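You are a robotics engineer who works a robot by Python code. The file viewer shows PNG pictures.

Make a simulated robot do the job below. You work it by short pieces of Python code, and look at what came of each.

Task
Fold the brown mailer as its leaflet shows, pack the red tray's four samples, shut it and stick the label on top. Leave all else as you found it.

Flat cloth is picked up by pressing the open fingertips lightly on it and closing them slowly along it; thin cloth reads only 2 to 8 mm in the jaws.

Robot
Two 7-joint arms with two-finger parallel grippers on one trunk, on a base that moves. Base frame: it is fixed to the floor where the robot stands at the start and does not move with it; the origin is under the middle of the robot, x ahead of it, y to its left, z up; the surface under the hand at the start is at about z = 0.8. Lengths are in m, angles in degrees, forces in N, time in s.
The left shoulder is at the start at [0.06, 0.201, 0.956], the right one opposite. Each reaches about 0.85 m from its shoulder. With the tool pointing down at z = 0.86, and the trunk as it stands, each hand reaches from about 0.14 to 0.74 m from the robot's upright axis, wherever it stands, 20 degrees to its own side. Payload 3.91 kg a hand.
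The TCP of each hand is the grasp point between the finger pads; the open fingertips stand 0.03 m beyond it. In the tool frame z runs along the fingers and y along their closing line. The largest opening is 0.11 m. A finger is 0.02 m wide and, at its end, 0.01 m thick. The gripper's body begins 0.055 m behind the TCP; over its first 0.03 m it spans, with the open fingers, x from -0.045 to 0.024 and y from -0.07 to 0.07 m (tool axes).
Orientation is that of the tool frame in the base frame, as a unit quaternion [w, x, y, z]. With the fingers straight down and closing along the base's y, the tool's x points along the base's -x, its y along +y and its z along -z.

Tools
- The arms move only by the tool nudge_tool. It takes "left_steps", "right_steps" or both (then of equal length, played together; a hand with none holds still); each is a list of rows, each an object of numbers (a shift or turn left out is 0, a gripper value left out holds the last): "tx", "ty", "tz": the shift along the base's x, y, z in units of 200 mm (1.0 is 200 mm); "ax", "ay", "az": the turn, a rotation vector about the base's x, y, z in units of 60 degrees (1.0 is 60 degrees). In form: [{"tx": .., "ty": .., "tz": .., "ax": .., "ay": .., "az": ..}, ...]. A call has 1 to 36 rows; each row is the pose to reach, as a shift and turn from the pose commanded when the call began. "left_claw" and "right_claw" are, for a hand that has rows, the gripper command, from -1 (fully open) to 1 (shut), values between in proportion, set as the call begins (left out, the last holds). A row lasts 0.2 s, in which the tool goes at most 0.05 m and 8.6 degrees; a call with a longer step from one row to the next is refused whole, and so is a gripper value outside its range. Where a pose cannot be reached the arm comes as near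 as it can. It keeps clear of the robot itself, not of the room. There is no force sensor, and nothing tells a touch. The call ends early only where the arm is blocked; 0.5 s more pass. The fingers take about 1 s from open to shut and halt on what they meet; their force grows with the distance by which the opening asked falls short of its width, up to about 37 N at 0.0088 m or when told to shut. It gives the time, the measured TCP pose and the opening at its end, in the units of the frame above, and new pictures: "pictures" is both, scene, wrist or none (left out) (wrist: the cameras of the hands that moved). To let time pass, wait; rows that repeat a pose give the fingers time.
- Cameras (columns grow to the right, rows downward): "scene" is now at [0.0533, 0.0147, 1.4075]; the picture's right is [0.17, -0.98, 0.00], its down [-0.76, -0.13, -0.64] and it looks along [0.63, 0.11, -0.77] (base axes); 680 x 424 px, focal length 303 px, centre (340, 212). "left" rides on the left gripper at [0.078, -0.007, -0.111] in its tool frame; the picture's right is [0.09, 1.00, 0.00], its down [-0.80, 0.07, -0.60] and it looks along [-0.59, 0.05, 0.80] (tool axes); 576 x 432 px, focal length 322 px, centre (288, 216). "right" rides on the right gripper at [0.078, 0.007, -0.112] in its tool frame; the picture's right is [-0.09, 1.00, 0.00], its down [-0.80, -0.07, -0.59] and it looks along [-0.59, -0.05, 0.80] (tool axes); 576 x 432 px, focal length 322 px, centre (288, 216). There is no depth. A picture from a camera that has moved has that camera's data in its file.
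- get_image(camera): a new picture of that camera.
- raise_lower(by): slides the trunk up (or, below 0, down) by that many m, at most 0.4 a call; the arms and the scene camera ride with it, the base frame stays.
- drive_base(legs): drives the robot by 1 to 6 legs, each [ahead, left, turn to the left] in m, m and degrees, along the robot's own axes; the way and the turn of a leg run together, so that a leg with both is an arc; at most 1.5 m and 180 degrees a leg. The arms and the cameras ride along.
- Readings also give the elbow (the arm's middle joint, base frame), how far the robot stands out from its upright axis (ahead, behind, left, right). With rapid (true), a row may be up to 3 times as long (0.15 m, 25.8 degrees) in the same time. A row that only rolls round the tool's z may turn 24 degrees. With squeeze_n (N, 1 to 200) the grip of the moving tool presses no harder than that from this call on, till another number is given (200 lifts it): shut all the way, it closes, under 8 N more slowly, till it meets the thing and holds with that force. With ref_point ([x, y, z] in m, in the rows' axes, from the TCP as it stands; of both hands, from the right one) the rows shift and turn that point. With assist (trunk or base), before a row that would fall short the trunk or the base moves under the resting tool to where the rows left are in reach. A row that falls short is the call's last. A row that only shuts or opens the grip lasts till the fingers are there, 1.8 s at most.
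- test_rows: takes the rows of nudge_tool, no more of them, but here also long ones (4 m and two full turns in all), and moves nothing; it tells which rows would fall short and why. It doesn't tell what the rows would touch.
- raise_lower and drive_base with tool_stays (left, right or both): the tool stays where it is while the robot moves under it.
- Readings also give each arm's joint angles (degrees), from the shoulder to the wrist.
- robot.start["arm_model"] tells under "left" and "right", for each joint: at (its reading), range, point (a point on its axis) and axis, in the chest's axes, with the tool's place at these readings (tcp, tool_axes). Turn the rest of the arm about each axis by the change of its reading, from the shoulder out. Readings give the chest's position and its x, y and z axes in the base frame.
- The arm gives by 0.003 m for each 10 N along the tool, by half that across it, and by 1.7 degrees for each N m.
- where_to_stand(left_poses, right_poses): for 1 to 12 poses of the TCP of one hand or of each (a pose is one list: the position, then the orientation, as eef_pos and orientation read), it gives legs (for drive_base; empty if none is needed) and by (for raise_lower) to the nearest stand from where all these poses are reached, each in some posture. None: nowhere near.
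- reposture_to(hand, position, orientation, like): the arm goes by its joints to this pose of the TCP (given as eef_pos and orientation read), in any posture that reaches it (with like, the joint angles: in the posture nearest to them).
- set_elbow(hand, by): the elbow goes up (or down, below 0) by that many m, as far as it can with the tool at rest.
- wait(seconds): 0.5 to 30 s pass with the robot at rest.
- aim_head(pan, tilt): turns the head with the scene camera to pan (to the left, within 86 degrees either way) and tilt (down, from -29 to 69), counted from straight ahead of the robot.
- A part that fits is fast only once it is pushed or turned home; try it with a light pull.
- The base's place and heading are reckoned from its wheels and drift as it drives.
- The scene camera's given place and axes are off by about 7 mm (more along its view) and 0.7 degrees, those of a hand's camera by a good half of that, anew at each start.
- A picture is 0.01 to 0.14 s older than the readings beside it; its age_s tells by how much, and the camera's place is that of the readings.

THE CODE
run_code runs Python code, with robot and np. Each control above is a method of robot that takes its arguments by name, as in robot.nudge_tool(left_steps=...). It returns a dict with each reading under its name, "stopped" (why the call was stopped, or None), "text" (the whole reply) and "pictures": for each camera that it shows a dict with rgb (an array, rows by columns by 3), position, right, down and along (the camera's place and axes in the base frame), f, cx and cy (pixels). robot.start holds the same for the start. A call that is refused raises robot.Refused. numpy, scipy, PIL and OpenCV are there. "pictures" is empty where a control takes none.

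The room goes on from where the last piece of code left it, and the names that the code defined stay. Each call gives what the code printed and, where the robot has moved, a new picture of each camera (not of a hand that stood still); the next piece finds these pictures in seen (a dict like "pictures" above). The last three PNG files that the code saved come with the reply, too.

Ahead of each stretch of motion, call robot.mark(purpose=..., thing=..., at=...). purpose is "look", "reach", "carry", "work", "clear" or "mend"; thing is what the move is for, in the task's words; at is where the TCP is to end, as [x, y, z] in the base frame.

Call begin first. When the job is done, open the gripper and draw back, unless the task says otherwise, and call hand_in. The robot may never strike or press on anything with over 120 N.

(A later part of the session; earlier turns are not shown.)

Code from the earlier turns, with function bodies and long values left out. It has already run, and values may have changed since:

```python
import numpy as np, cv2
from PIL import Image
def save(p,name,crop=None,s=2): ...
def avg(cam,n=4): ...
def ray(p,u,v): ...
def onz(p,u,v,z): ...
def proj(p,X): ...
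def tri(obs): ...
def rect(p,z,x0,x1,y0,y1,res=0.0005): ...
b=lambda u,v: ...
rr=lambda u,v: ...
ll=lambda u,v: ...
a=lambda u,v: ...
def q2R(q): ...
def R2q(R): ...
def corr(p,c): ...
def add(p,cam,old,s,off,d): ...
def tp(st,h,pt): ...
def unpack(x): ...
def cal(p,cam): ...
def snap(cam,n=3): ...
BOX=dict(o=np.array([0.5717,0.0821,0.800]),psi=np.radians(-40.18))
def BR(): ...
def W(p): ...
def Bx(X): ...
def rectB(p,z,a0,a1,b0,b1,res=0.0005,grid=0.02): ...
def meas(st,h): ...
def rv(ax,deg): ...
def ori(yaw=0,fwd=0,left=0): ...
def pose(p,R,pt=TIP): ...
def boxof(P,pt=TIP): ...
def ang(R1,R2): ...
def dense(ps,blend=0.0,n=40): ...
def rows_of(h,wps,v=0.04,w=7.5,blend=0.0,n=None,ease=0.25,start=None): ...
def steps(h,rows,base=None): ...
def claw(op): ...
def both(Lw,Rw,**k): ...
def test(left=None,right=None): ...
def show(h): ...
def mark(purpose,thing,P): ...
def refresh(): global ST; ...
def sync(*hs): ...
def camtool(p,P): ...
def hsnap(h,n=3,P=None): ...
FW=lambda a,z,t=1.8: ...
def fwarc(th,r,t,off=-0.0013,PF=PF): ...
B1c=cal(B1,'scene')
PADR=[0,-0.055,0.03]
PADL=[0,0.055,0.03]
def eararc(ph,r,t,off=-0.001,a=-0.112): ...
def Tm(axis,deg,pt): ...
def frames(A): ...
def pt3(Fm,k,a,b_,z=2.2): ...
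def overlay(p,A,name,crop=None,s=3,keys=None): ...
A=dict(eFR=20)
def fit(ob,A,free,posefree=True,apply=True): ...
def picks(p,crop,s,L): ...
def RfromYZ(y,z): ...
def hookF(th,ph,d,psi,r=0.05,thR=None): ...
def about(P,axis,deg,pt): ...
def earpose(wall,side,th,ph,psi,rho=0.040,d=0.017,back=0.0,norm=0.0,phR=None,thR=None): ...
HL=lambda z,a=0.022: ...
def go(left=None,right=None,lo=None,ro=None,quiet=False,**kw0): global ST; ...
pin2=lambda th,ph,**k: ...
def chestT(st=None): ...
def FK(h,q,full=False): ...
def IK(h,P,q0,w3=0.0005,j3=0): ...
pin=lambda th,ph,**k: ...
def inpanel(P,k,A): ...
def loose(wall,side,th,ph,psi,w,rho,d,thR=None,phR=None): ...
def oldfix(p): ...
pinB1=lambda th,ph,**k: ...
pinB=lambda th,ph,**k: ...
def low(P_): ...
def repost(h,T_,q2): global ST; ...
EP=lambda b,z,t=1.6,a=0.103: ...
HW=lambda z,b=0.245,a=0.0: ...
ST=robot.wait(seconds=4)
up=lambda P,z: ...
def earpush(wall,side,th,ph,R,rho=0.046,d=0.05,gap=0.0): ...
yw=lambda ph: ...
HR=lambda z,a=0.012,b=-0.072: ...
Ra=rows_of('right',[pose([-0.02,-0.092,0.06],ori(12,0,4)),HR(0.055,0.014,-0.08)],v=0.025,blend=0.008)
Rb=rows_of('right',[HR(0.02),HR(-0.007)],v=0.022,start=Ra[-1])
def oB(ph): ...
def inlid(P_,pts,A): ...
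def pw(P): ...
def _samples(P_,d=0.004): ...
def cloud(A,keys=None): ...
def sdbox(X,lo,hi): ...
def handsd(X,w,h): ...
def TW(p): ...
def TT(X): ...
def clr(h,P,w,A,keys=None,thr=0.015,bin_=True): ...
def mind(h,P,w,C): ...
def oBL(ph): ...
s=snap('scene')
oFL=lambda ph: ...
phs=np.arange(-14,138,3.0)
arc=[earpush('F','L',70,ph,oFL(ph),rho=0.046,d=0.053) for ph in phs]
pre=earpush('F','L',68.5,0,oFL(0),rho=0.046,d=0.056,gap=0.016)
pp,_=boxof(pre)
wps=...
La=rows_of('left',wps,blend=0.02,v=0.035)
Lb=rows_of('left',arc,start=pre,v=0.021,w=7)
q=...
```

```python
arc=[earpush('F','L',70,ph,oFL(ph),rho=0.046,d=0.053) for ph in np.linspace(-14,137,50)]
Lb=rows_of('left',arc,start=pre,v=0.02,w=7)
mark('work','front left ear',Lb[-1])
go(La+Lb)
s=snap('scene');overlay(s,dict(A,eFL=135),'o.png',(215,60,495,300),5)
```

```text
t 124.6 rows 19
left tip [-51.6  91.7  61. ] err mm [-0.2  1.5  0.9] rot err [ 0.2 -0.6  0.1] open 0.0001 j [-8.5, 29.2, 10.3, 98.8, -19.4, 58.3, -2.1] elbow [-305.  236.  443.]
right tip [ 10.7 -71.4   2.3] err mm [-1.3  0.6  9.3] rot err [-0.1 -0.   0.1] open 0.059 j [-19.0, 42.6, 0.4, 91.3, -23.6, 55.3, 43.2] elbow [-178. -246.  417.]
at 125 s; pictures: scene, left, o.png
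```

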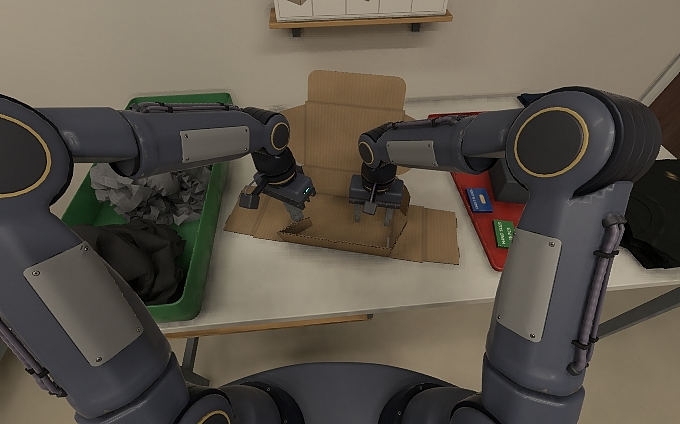

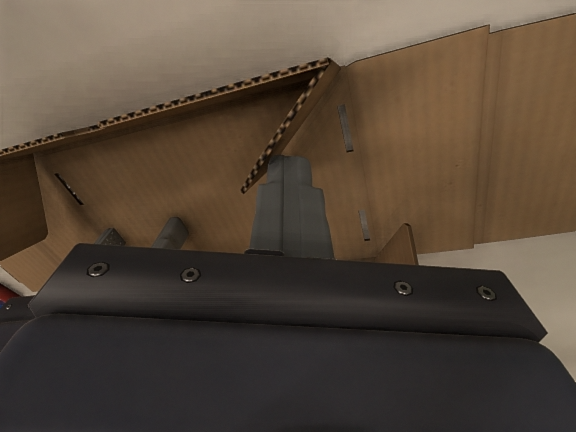

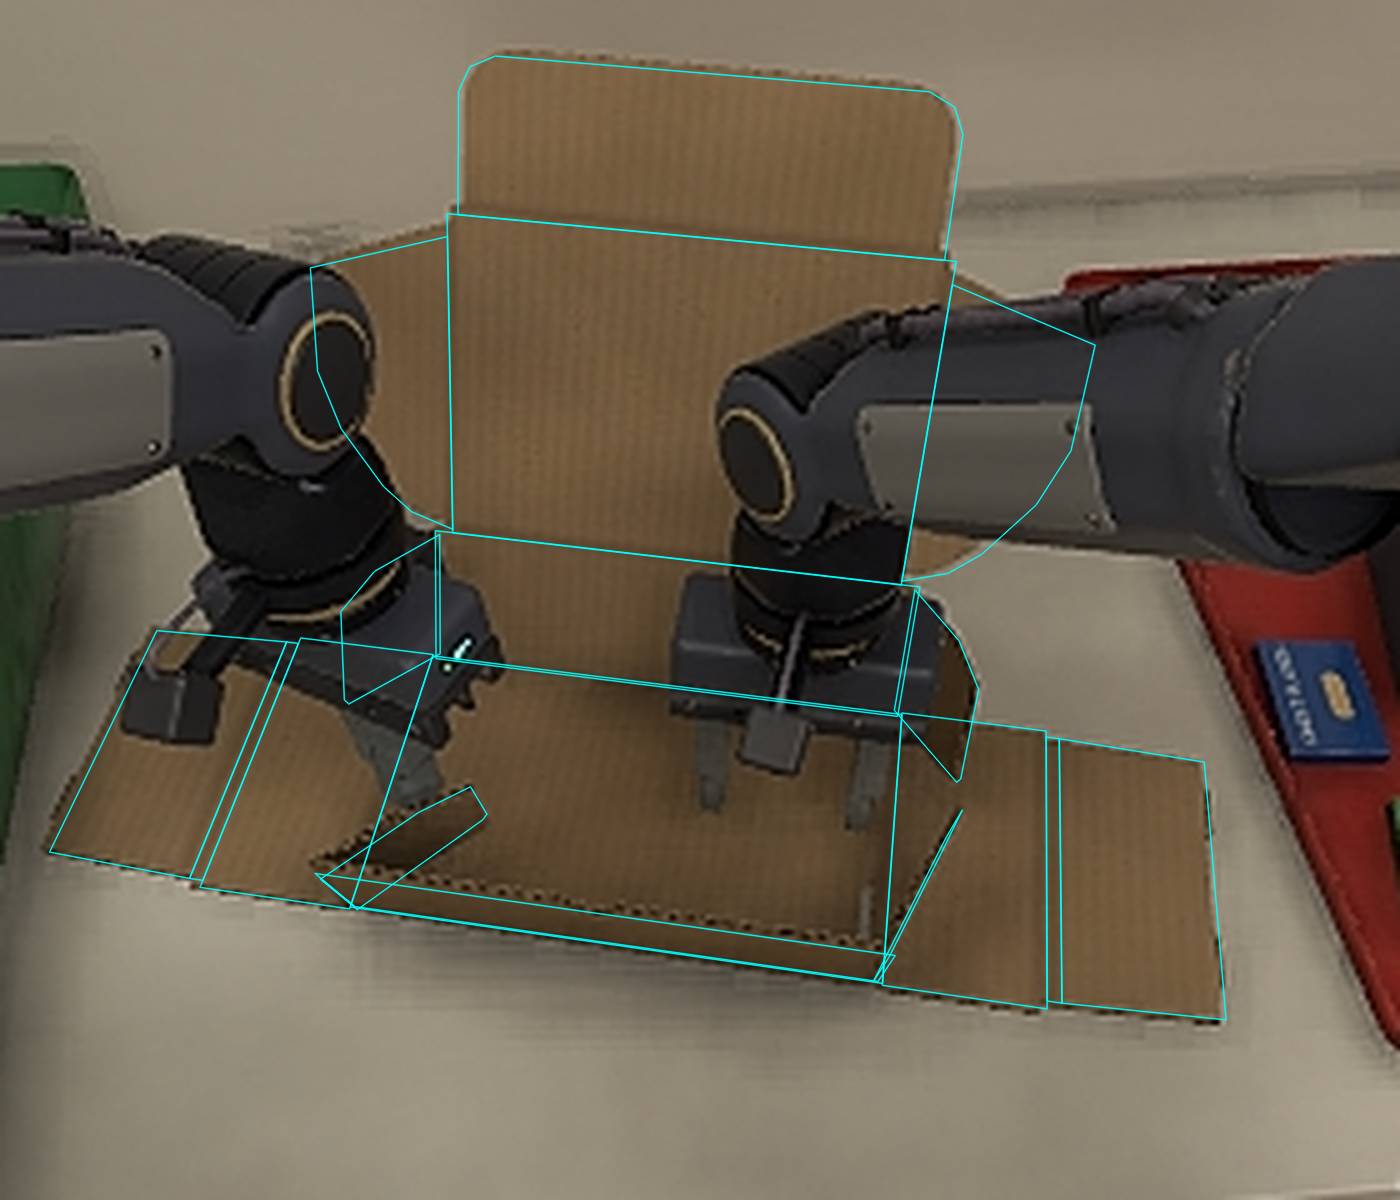

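```python
l=hsnap('left');overlay(l,dict(A,eFL=135,F=73),'l.png',None,2.5,keys=['base','F','eFL','SL','PL','IL','eBL','eFR'])
r=hsnap('right');overlay(r,dict(A,eFL=135,F=73),'r.png',None,2.5,keys=['base','F','eFR','SR','eBR'])
```

```text
at 125 s; pictures: l.png, r.png
```

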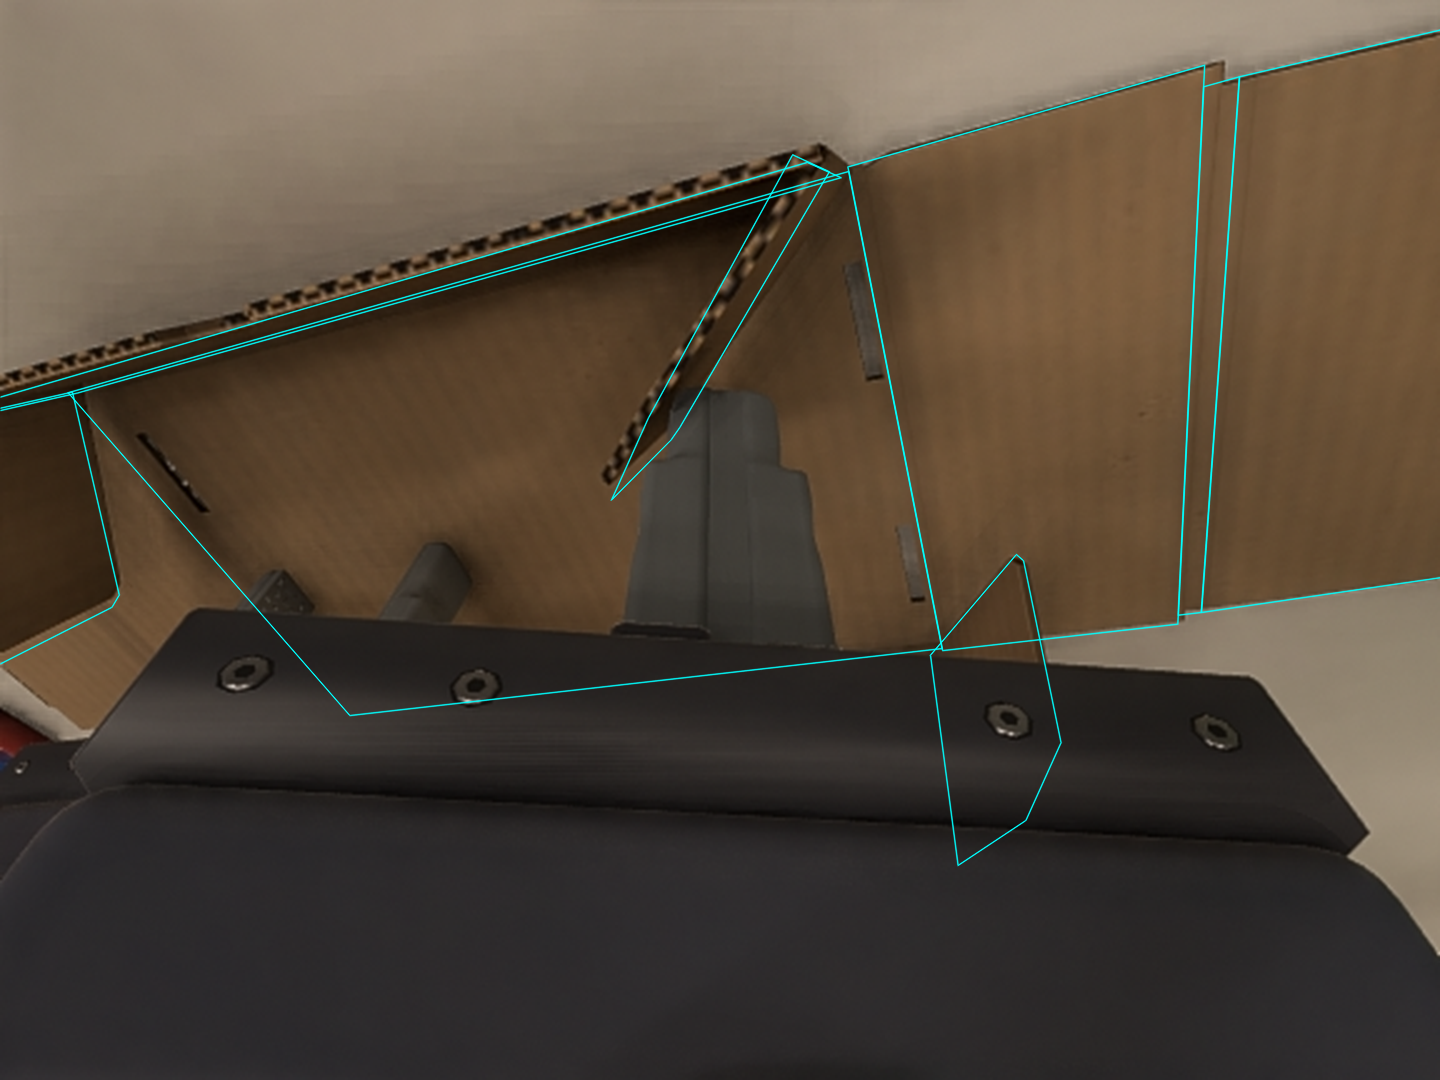

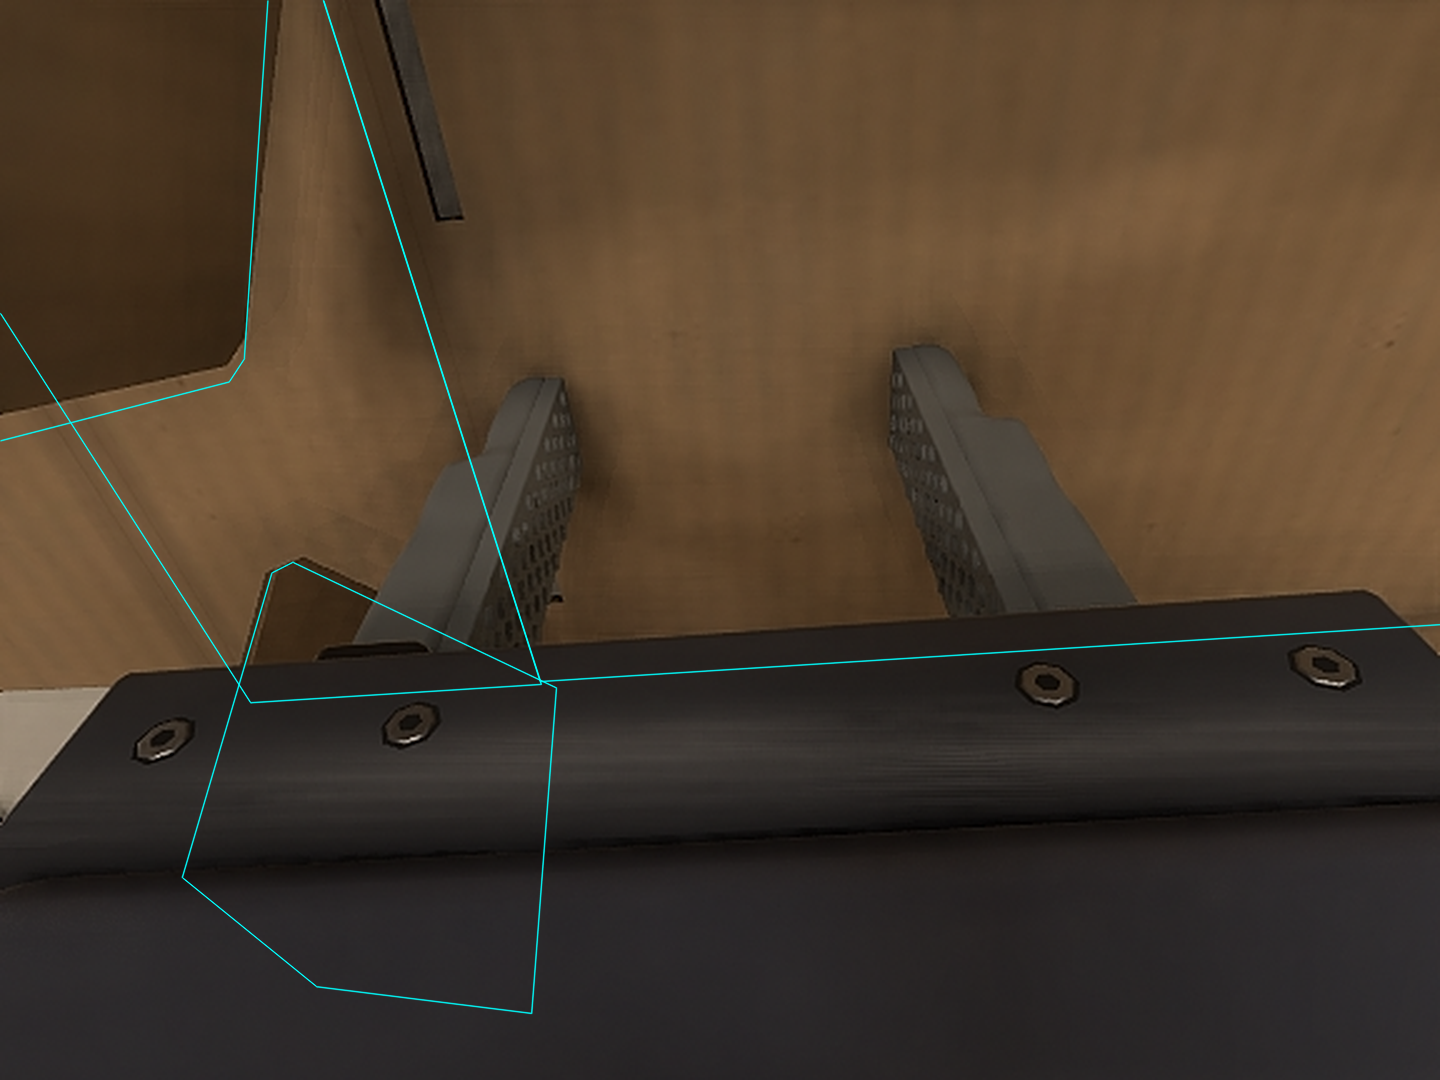

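```python
c0=(0,0,576,432)
ob=picks(l,c0,2.5,[('base',(-58,114),(844,266)),('base',(-58,119),(861,263)),('base',(-25.5,114),(867,380)),('base',(-25.5,119),(883,378)),('base',(25.5,114),(896,526)),('base',(25.5,119),(911,524)),('base',(58,114),(912,601)),('base',(58,119),(925,600)),('SL',(-80,195.5),(1223,62)),('SL',(80,195.5),(1183,620)),('F',(-151,121,0),(822,143)),('eFL',(-133,194,2.2),(603,478))])
ob+=picks(r,c0,2.5,[('base',(-25.5,-119),(437,220)),('base',(-25.5,-114),(463,218))])
A2=dict(A,eFL=135,F=73)
fit(ob,A2,['F','eFL','SL'],apply=True)
print(BOX)
```

```text
shift a,b mm, turn [-1.22  2.56 -0.36] {'F': np.float64(73.6), 'eFL': np.float64(139.4), 'SL': np.float64(-0.3)} res [-1.4 -0.7 -0.  -1.5 -0.9  0.5  0.3 -0.2 -0.2  1.   0.5  0.8 -0.2  1.8  0.8  1.4 -0.9 -0.9  0.5  0.9  1.3 -0.3 -0.6  0.8 -0.8  0.   1.  -0.2]
{'o': array([0.5788, 0.0793, 0.8   ]), 'psi': np.float64(-0.678488181812767)}
at 125 s; pictures: none, as the robot has not moved
```

```python
A.update(eFL=68,F=68.5,eFR=71)
def dots(p,X,name,crop,s):
    im=np.array(Image.fromarray(p['rgb']).crop(crop).resize((int((crop[2]-crop[0])*s),int((crop[3]-crop[1])*s)),Image.LANCZOS))
    for u in (proj(p,X)-crop[:2])*s: cv2.circle(im,(int(u[0]),int(u[1])),1,(0,255,255),-1)
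    Image.fromarray(im).save(name)
rim=TW([[a,0.30,z] for a in np.arange(-0.19,0.45,0.01) for z in(0,0.08)])
dots(s,rim,'b1.png',(60,70,300,340),4)
dots(B1c,rim,'b2.png',(0,50,340,400),3)
def wpad(b,z,t,a=0.0): return pose([a,b,z],ori(0,0,-t),PADL)
P0=wpad(0.279,0.014,1.6)
print(pw(P0),clr('left',P0,0.11,A,thr=0.02))
wps=[pose([-0.015,0.10,0.070],ori(-16,0,-7)),pose([0.0,0.16,0.105],ori(-6,0,-4)),wpad(0.279,0.095,1.6),P0]
La=rows_of('left',wps,blend=0.025,v=0.035)
for P in La: print(pw(P)[0],clr('left',P,0.11,A,thr=0.02))
```

```text
(array([ -0. , 224. ,  15.5]), 'z', array([ 0.  , -0.03, -1.  ]), 'y', array([-0.  ,  1.  , -0.03]), 'low', (np.float64(0.098), np.float64(0.149))) ['fing-eFL 14', 'fing-eBL 13', 'fing-SL 16', 'fing-IL 14', 'fing-bin 8', 'body-bin 19']
[-35.5  92.8  64.3] ['fing-eFL 1']
[-16.9 106.5  73.5] []
[ -7.  132.   88.7] []
[ -1.4 160.8 100.9] []
[  0.  192.5 100.7] []
[  0.  220.1  87.6] []
[  0.  224.   57.2] ['fing-eBL 20', 'fing-bin 17']
[  0.  224.   32.2] ['fing-eFL 14', 'fing-eBL 13', 'fing-bin 12']
[ -0.  224.   15.5] ['fing-eFL 14', 'fing-eBL 13', 'fing-SL 16', 'fing-IL 14', 'fing-bin 8', 'body-bin 19']
at 125 s; pictures: b1.png, b2.png
```

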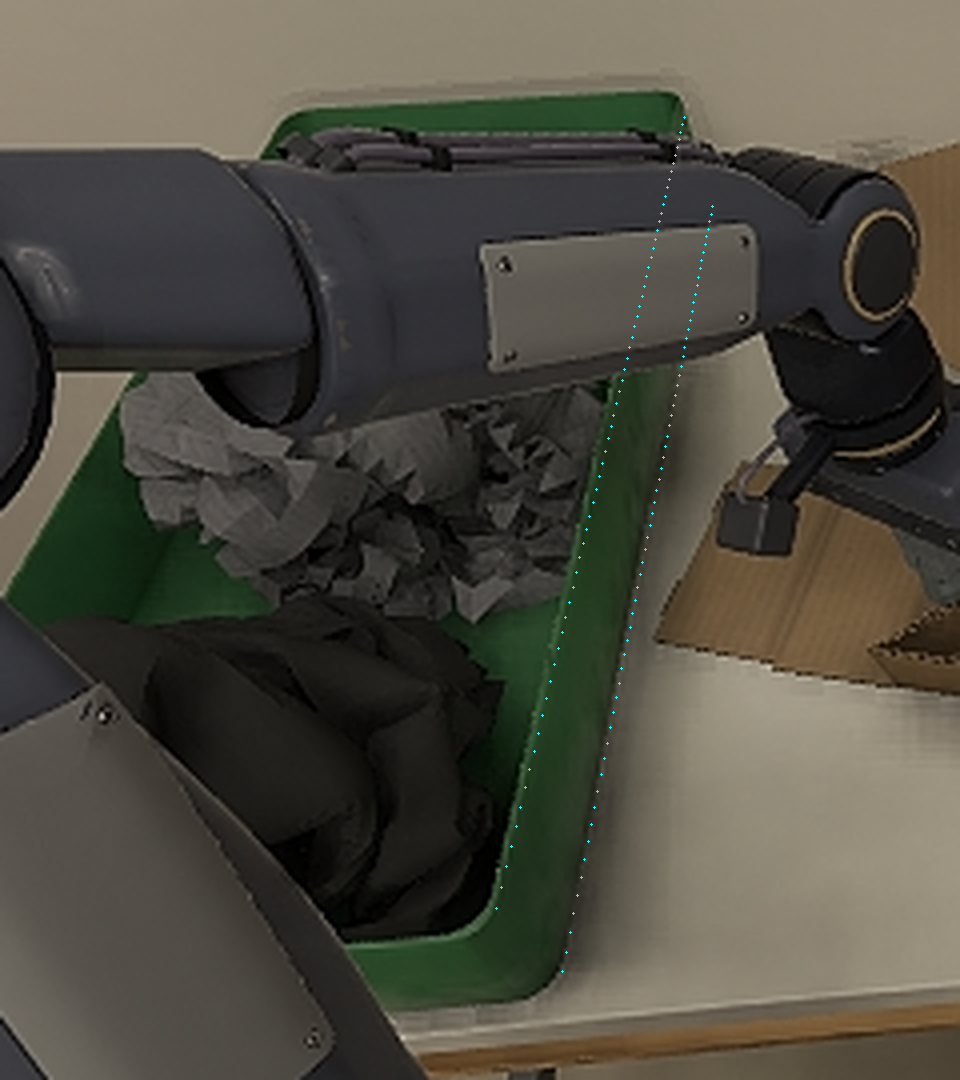

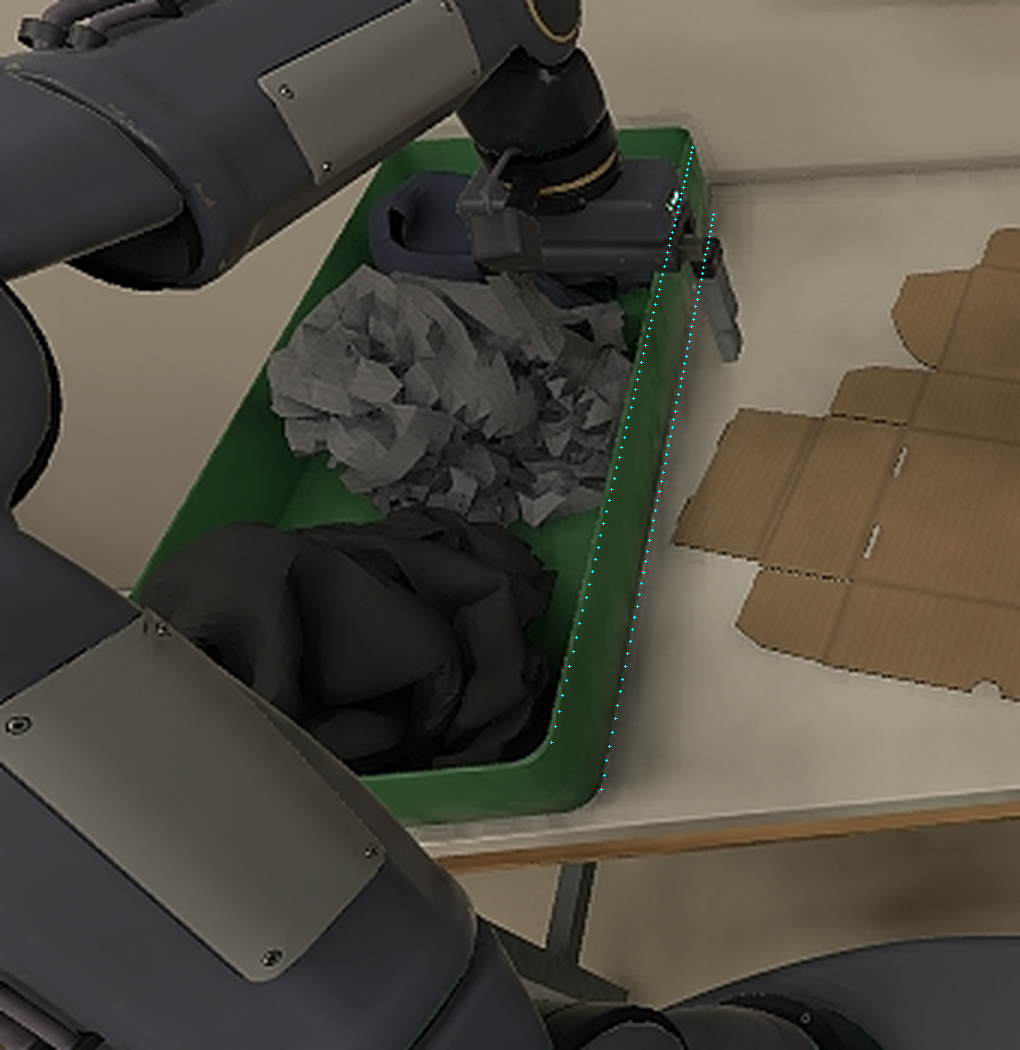

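```python
mark('reach','left side wall',La[-1])
go(La,lo=0.11)
l=hsnap('left');overlay(l,A,'l.png',None,2.5,keys=['base','eFL','SL','PL','IL','eBL'])
s=snap('scene');overlay(s,A,'o.png',(195,60,475,300),5)
```

```text
t 126.9 rows 9
left tip [ -0.7 224.8  17.2] err mm [-0.7  0.8  1.7] rot err [ 0.  -0.4 -0. ] open 0.1096 j [-0.4, 36.5, 0.2, 86.7, -21.8, 58.7, 3.0] elbow [-271.  252.  413.]
right tip [ 12.5 -73.8   2.3] err mm [-1.2  0.6  9.3] rot err [-0.1 -0.   0.1] open 0.059 j [-19.0, 42.6, 0.4, 91.4, -23.6, 55.2, 43.2] elbow [-175. -250.  417.]
at 127 s; pictures: scene, left, l.png, o.png
```

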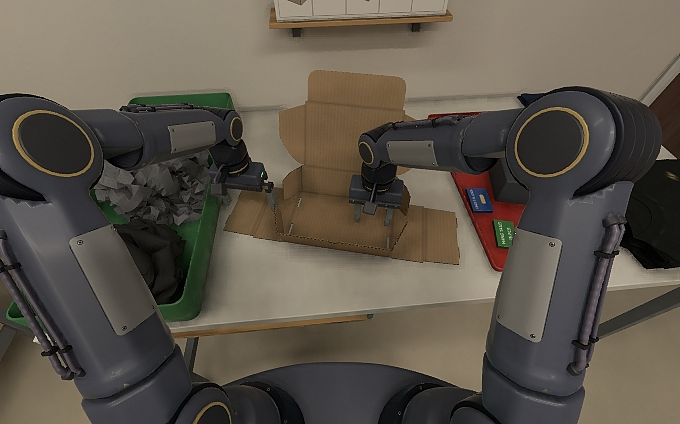

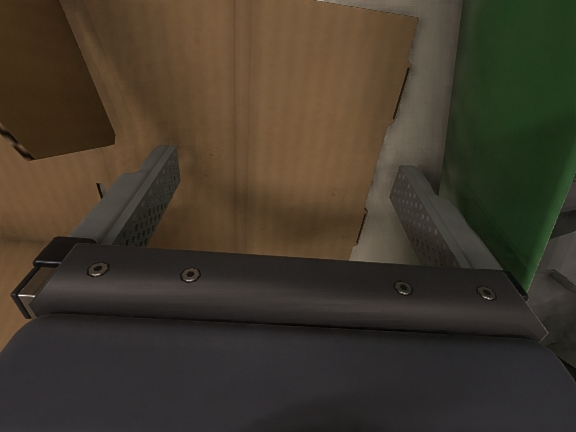

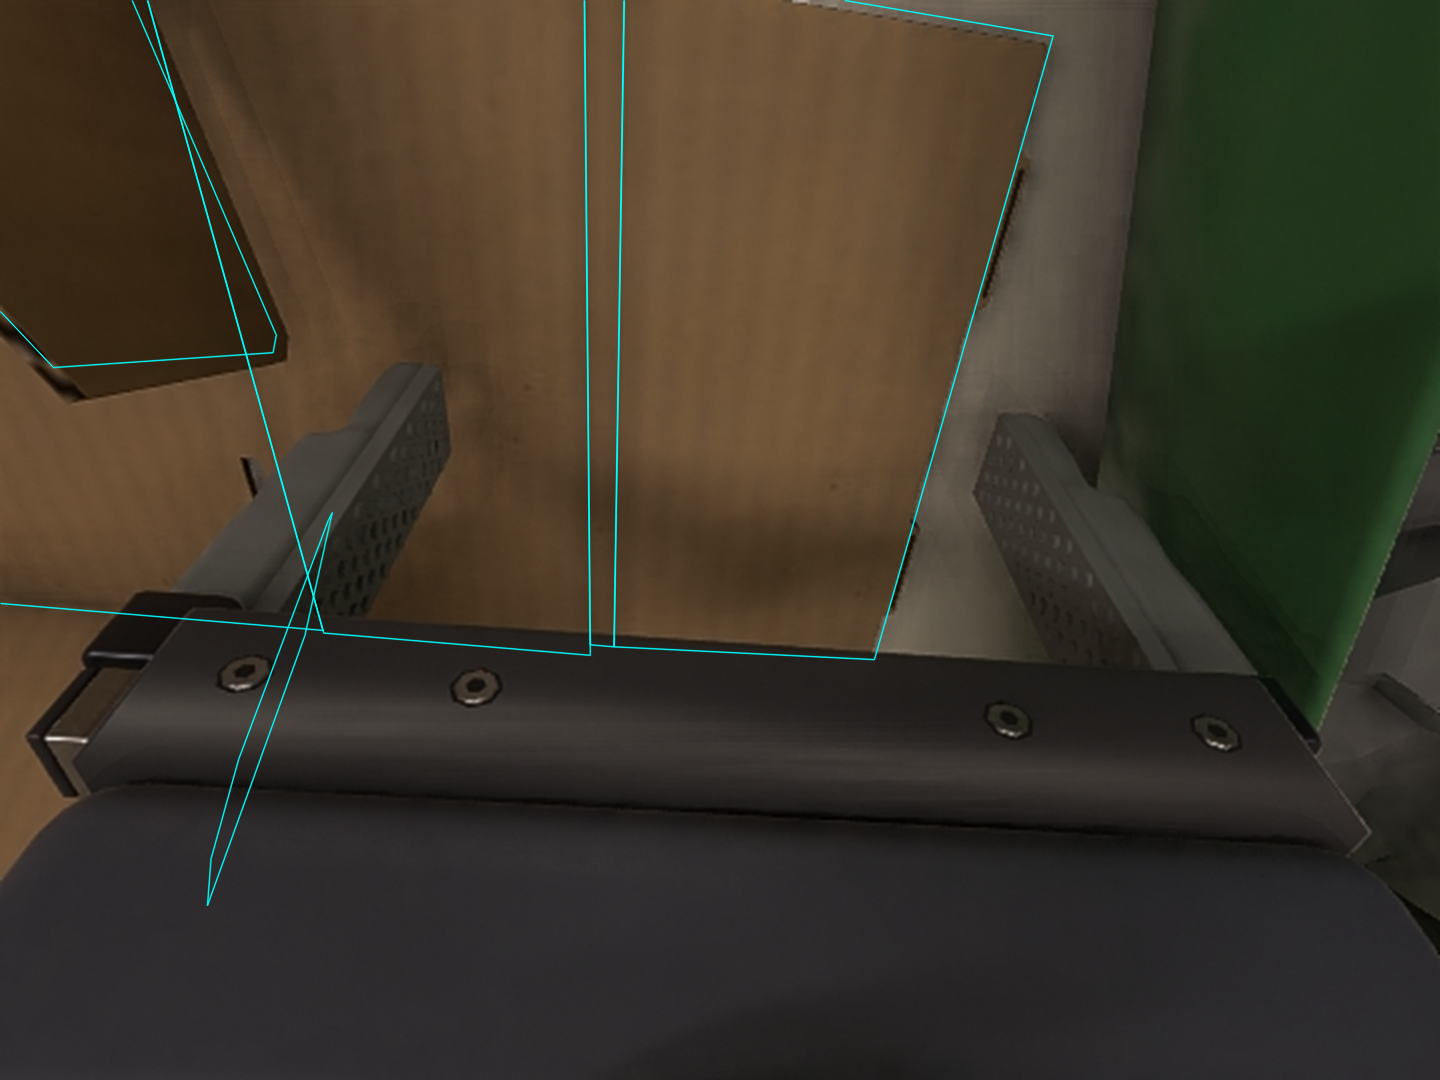

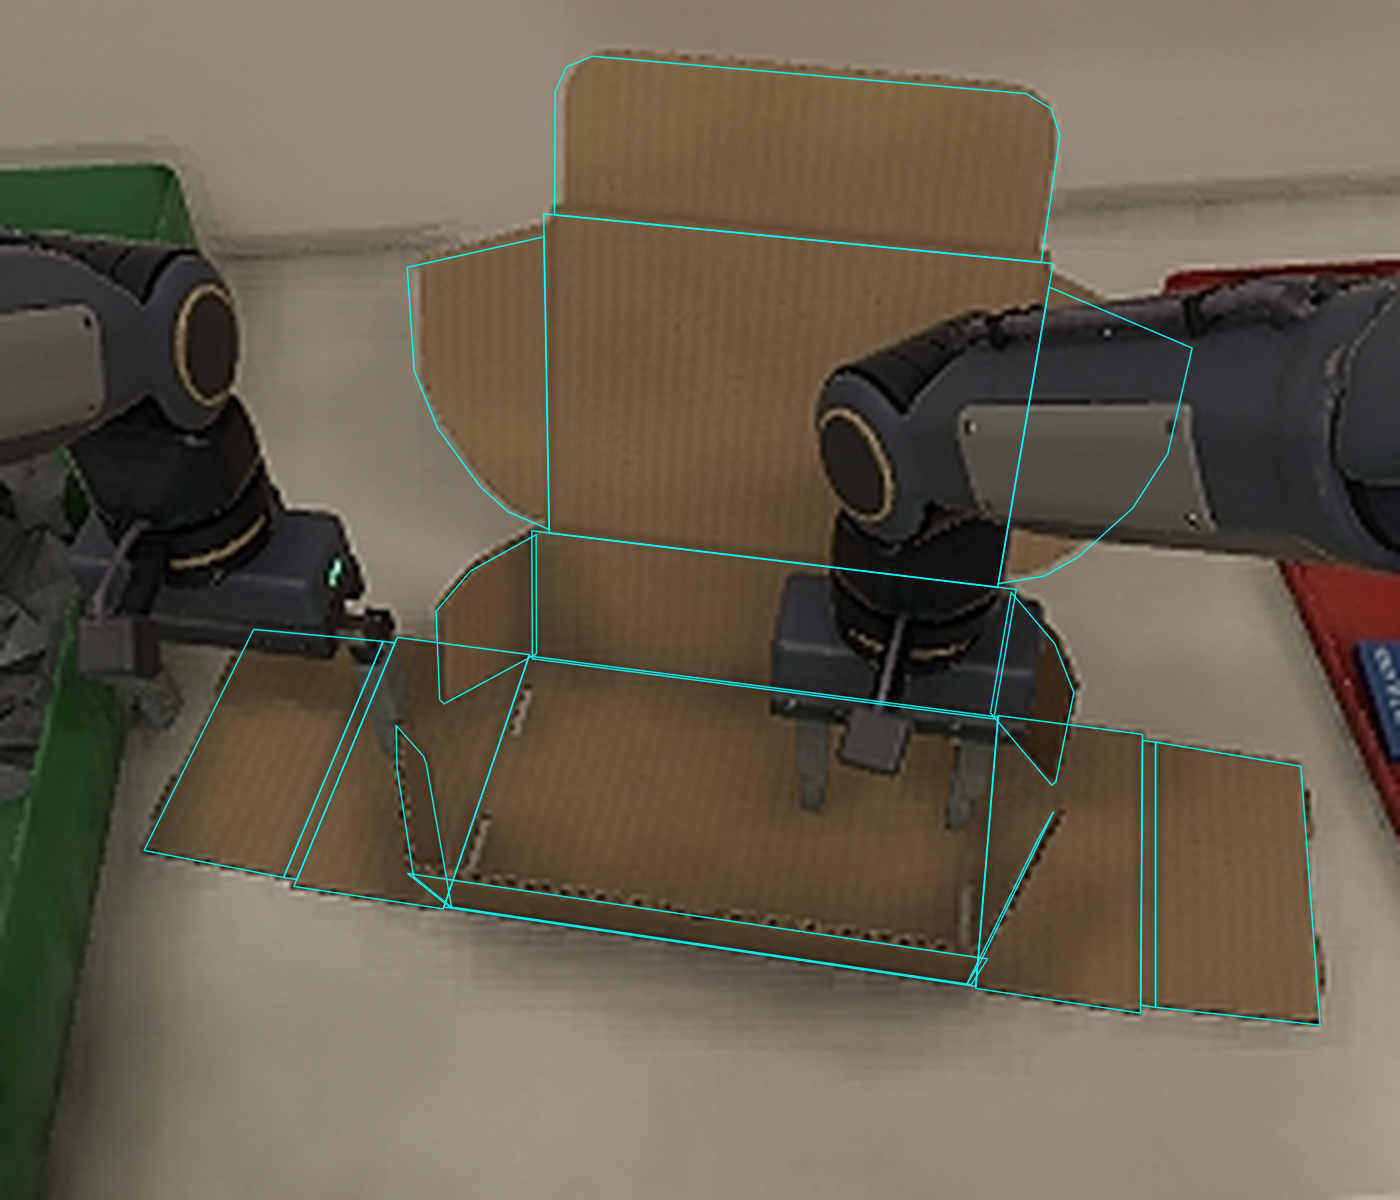

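```python
def wtip(side,S,P_,I,r=0.2723,zf=0.0,a=0.0):
    s=1 if side=='L' else -1
    return (frames({'S'+side:S,'P'+side:P_,'I'+side:I})['I'+side]@np.array([a,s*r,zf,1]))[:3]
def wpad(side,p,t): return pose(p,ori(0,0,-t if side=='L' else t),PADL if side=='L' else PADR)
def warc(side,be,edge=0.2723,a=0.0):
    p=wtip(side,0,0.35*be,0.65*be,edge-np.interp(be,[0,40,90],[0.004,0.0036,0.003]),a=a)
    p[2]-=0.002*max(0,1-be/10)
    return wpad(side,p,np.interp(be,[0,8,30,90,128],[1.6,-3.3,-3.3,0,3]))
dn=wpad('L',[0,0.277,-0.002],1.6)
L1=rows_of('left',[dn],v=0.009)+[dn]+rows_of('left',[warc('L',0)],start=dn,v=0.004)+[warc('L',0)]
L2=rows_of('left',[warc('L',b_) for b_ in np.arange(1,26,1.0)],start=warc('L',0),v=0.007,w=2)
print(len(L1),len(L2))
mark('work','left side wall',L2[-1])
go(L1+L2)
l=hsnap('left');overlay(l,dict(A,PL=9,IL=16),'l.png',None,2.5,keys=['base','SL','PL','IL'])
```

```text
8 7
t 130.2 rows 15
left tip [ -0.9 212.6  28.4] err mm [-0.9  4.8  2.3] rot err [ 0.8 -0.2  0.2] open 0.1099 j [-5.9, 36.5, -1.1, 87.4, -27.3, 60.3, 10.5] elbow [-268.  231.  418.]
right tip [ 12.5 -73.9   2.3] err mm [-1.2  0.6  9.3] rot err [-0.2 -0.1  0.1] open 0.059 j [-19.0, 42.5, 0.3, 91.4, -23.6, 55.2, 43.1] elbow [-175. -250.  417.]
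at 130 s; pictures: scene, left, l.png
```

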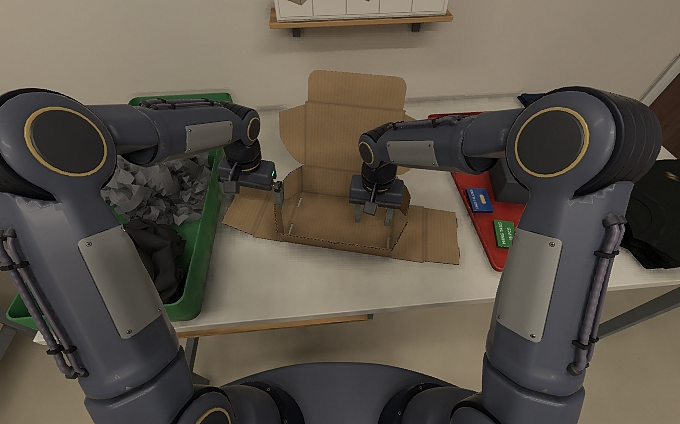

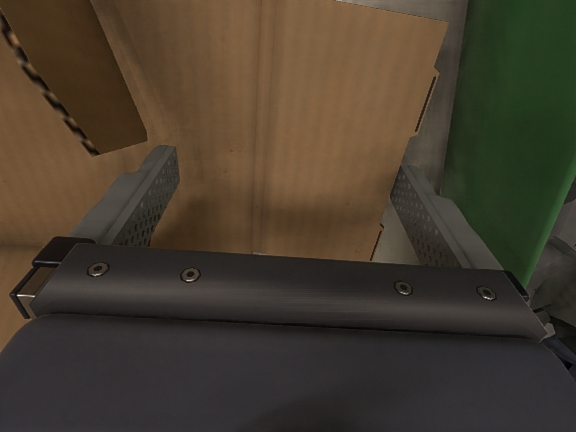

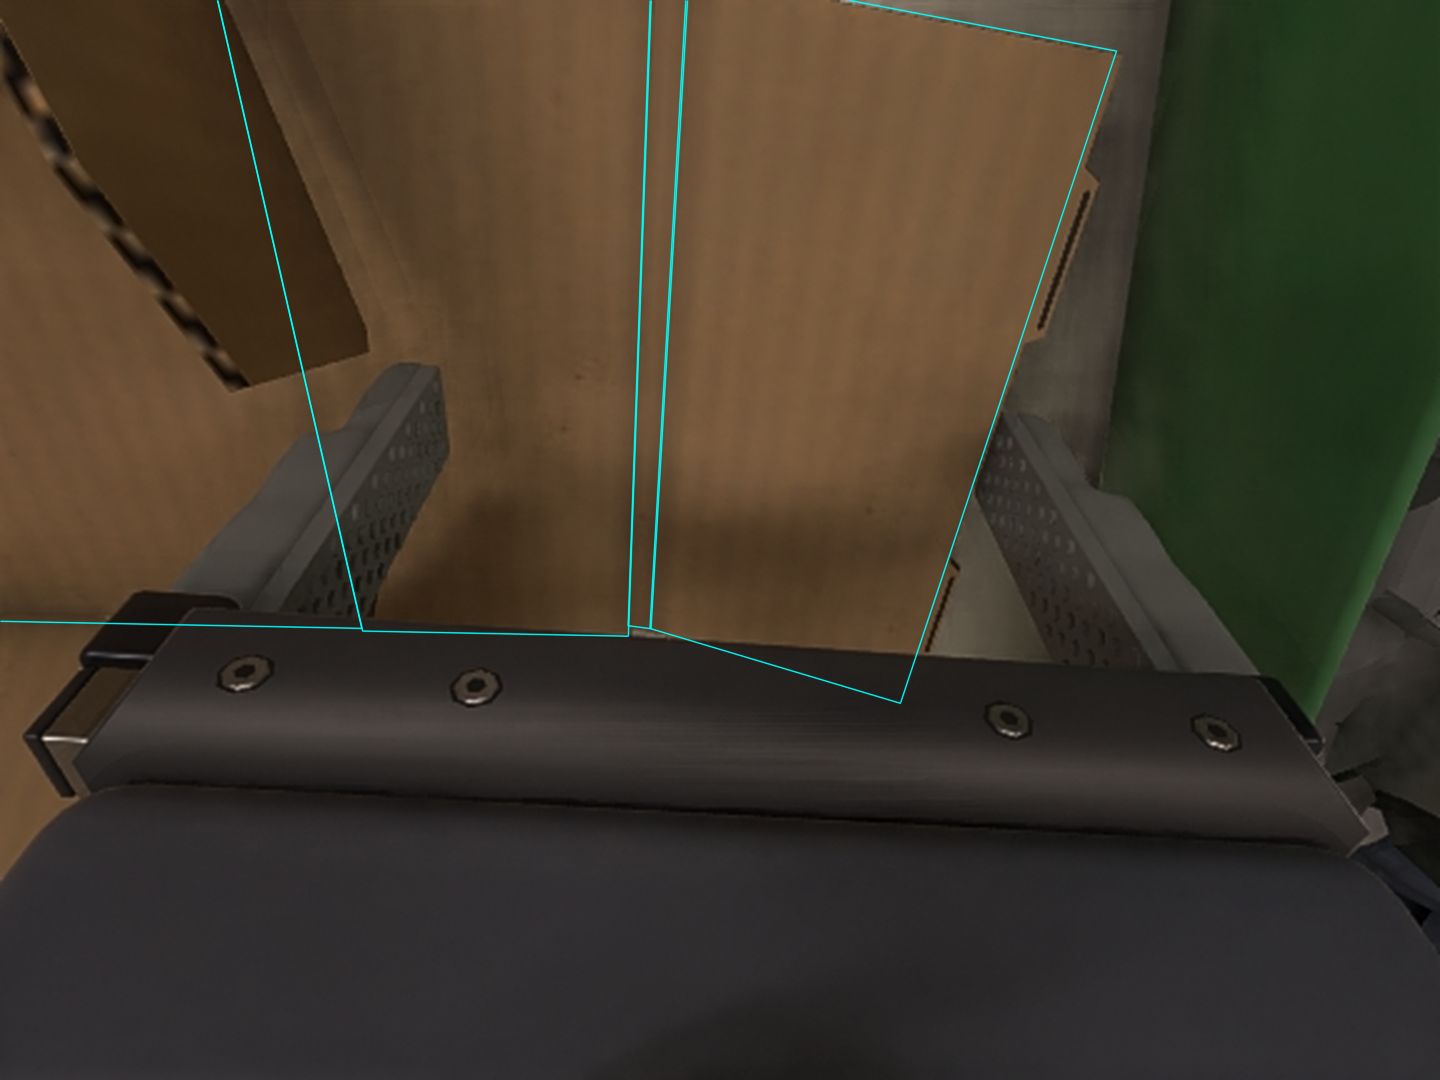

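```python
L3=rows_of('left',[warc('L',b_,edge=np.interp(b_,[25,50],[0.2723,0.2733])) for b_ in np.arange(27,125,2.0)],v=0.014,w=3)
print(len(L3))
go(L3)
l=hsnap('left');overlay(l,dict(A,PL=43,IL=80),'l.png',None,2.5,keys=['base','SL','PL','IL'])
s=snap('scene');overlay(s,dict(A,PL=43,IL=80),'o.png',(195,60,475,300),5)
```

```text
10
t 132.8 rows 10
left tip [  0.4 108.7  66.4] err mm [ 0.4 -0.4  0.5] rot err [ 0.2 -0.4  0.1] open 0.1097 j [-13.5, 35.9, 3.4, 86.0, -21.0, 64.8, 17.4] elbow [-269.  209.  429.]
right tip [ 12.6 -73.9   2.3] err mm [-1.1  0.6  9.3] rot err [-0.1 -0.   0.1] open 0.059 j [-19.0, 42.6, 0.4, 91.3, -23.6, 55.3, 43.2] elbow [-175. -250.  417.]
at 133 s; pictures: scene, left, l.png, o.png
```

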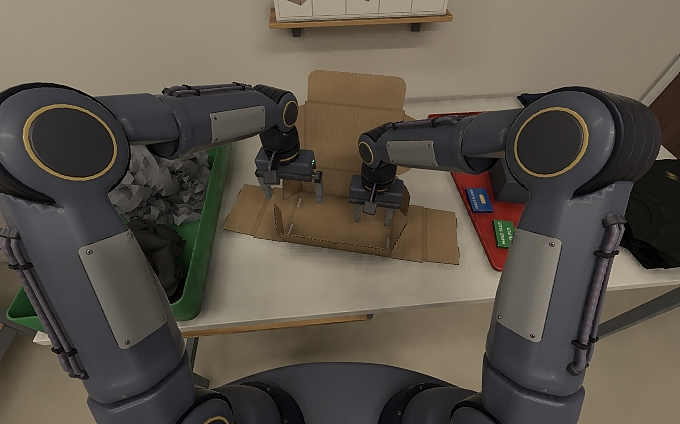

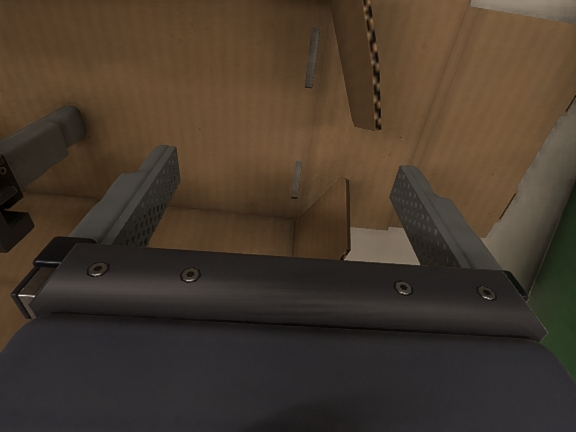

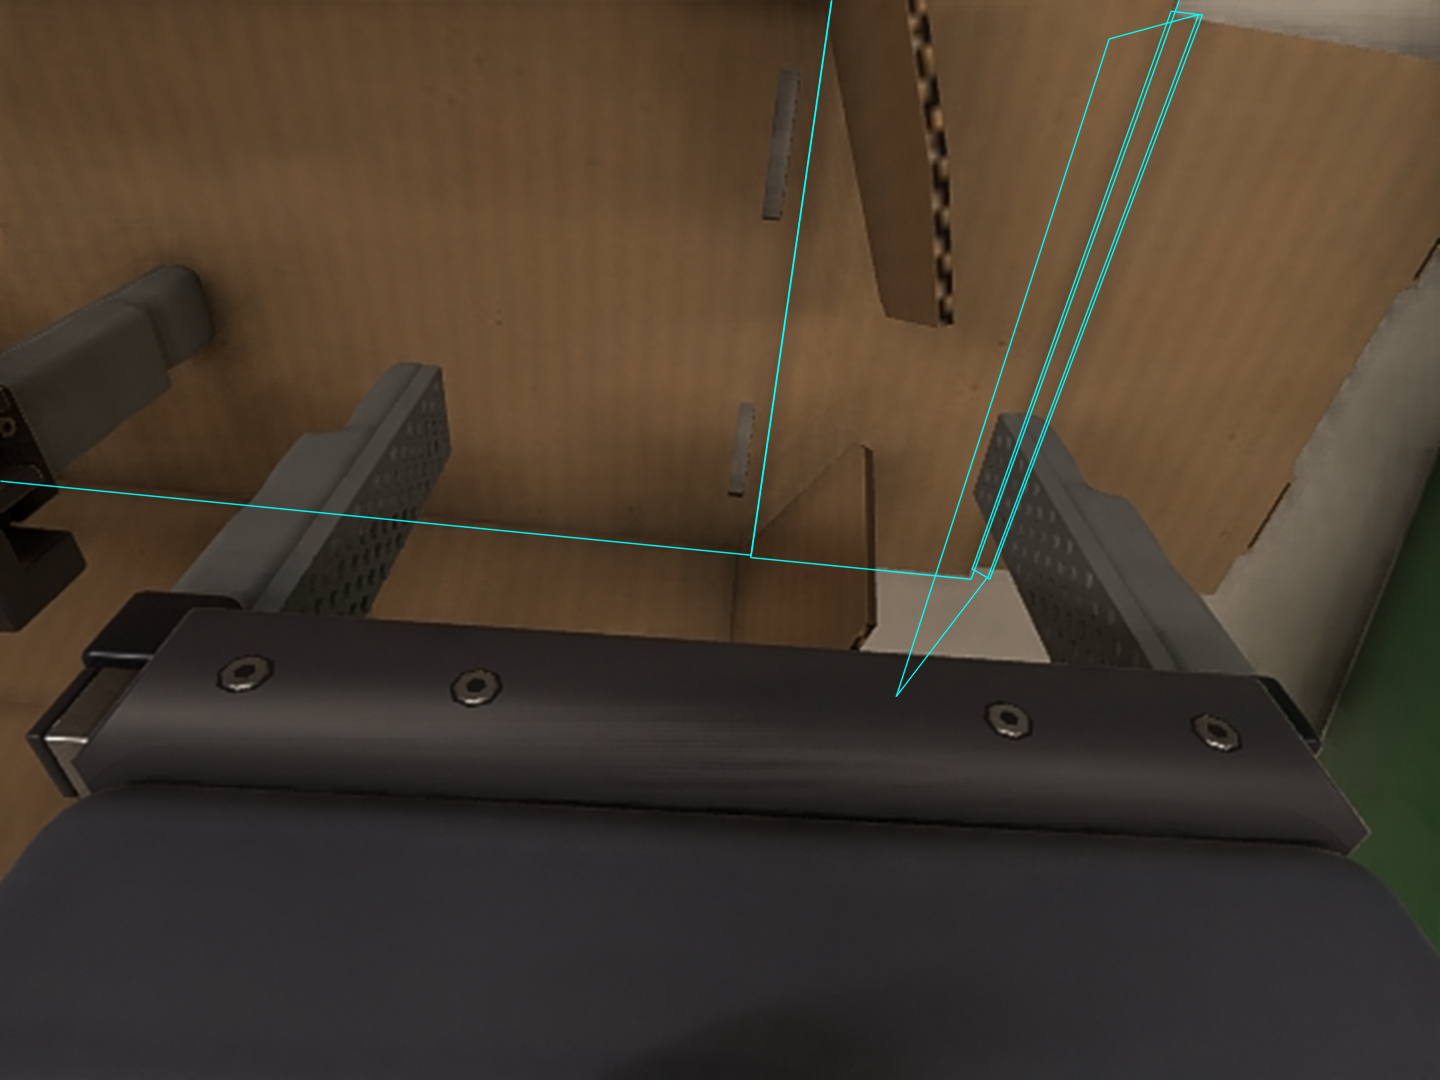

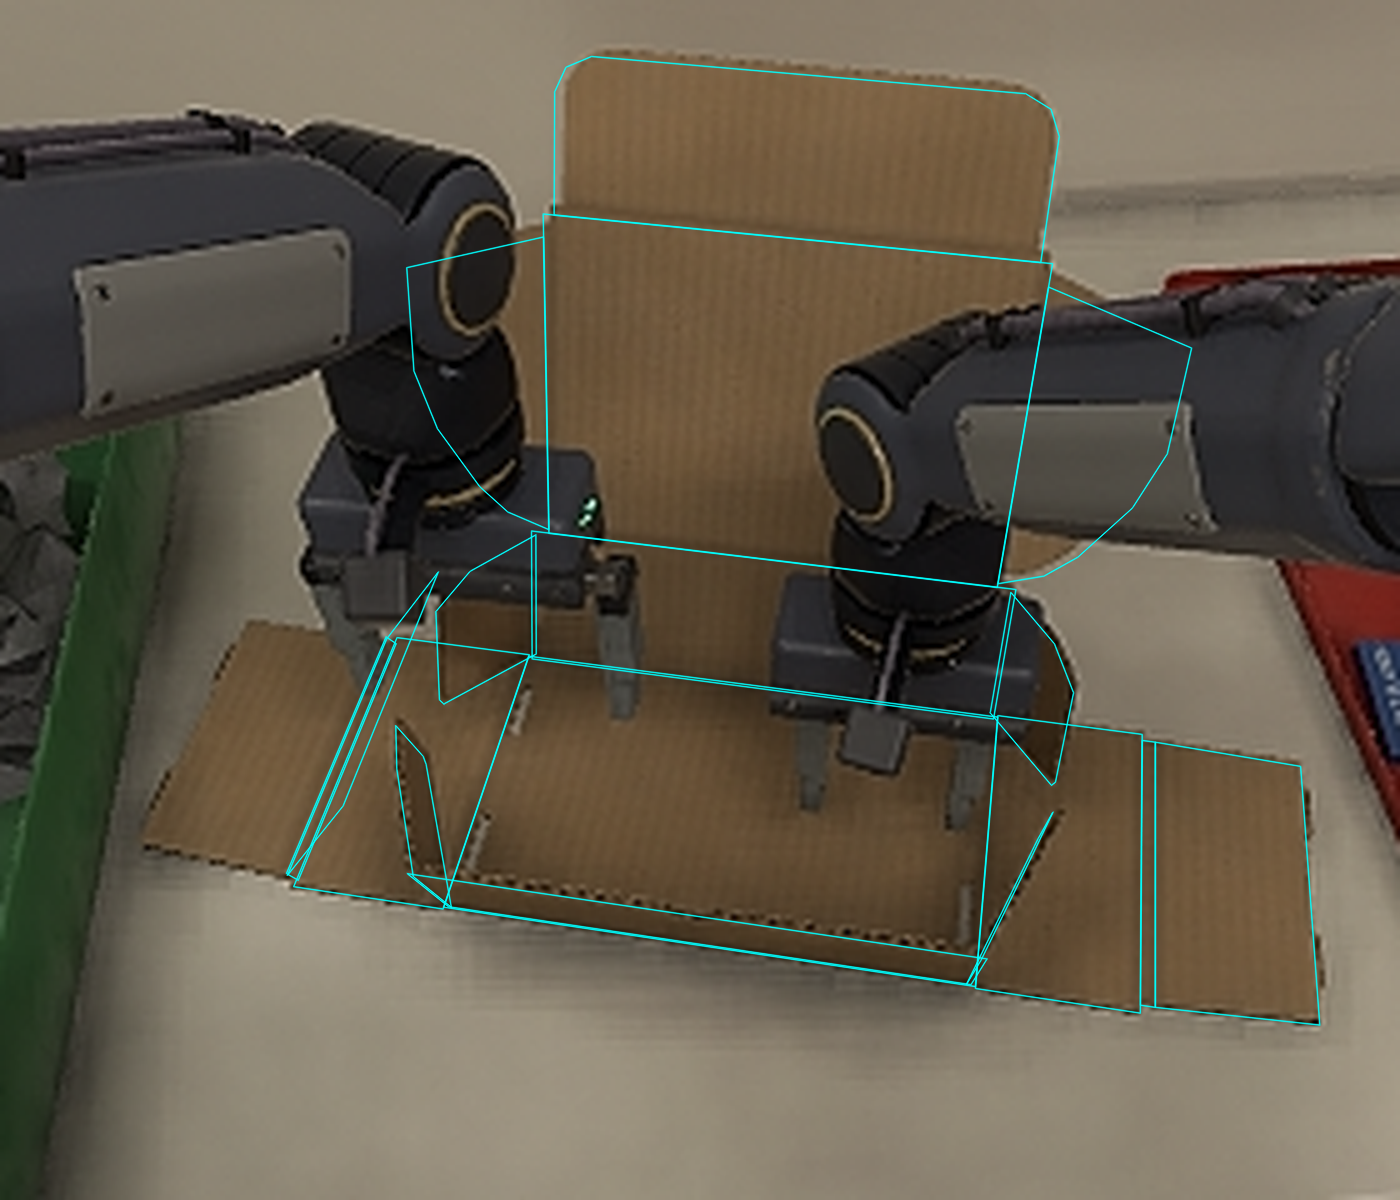

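```python
crop=(195,60,475,300)
ob=picks(l,c0,2.5,[('IL',(72.6,273),(1212,594)),('IL',(55,276),(1250,549)),('IL',(28,276),(1293,484)),('IL',(-28,276),(1415,279)),('base',(-58,114),(780,71)),('base',(-58,119),(799,71)),('base',(-25.5,114),(762,219)),('base',(-25.5,119),(782,219)),('base',(25.5,114),(739,404)),('base',(25.5,119),(755,404)),('base',(58,114),(728,495)),('base',(58,119),(744,496))])
ob+=picks(s,crop,5,[('IL',(72.6,273),(250,621)),('IL',(-72.6,273),(143,846))])
A2=dict(A,IL=10,PL=0)
fit(ob,A2,['IL'],apply=True)
print(wtip('L',0,0,A2['IL'],0.2733))
overlay(l,A2,'l.png',None,2.5,keys=['base','SL','PL','IL','eFL','eBL'])
```

```text
shift a,b mm, turn [-0.33 -0.58 -0.27] {'IL': np.float64(2.6)} res [ 0.7 -0.4 -0.   0.8  1.1 -2.9 -0.4  2.3 -0.3 -1.6  1.  -0.5 -0.5 -0.4 -0.4  0.5 -0.3 -0.1  0.2  0.6 -0.6  1.4 -0.5  1.6  0.8  0.6 -0.  -0.3]
[0.     0.2733 0.0033]
at 133 s; pictures: l.png
```

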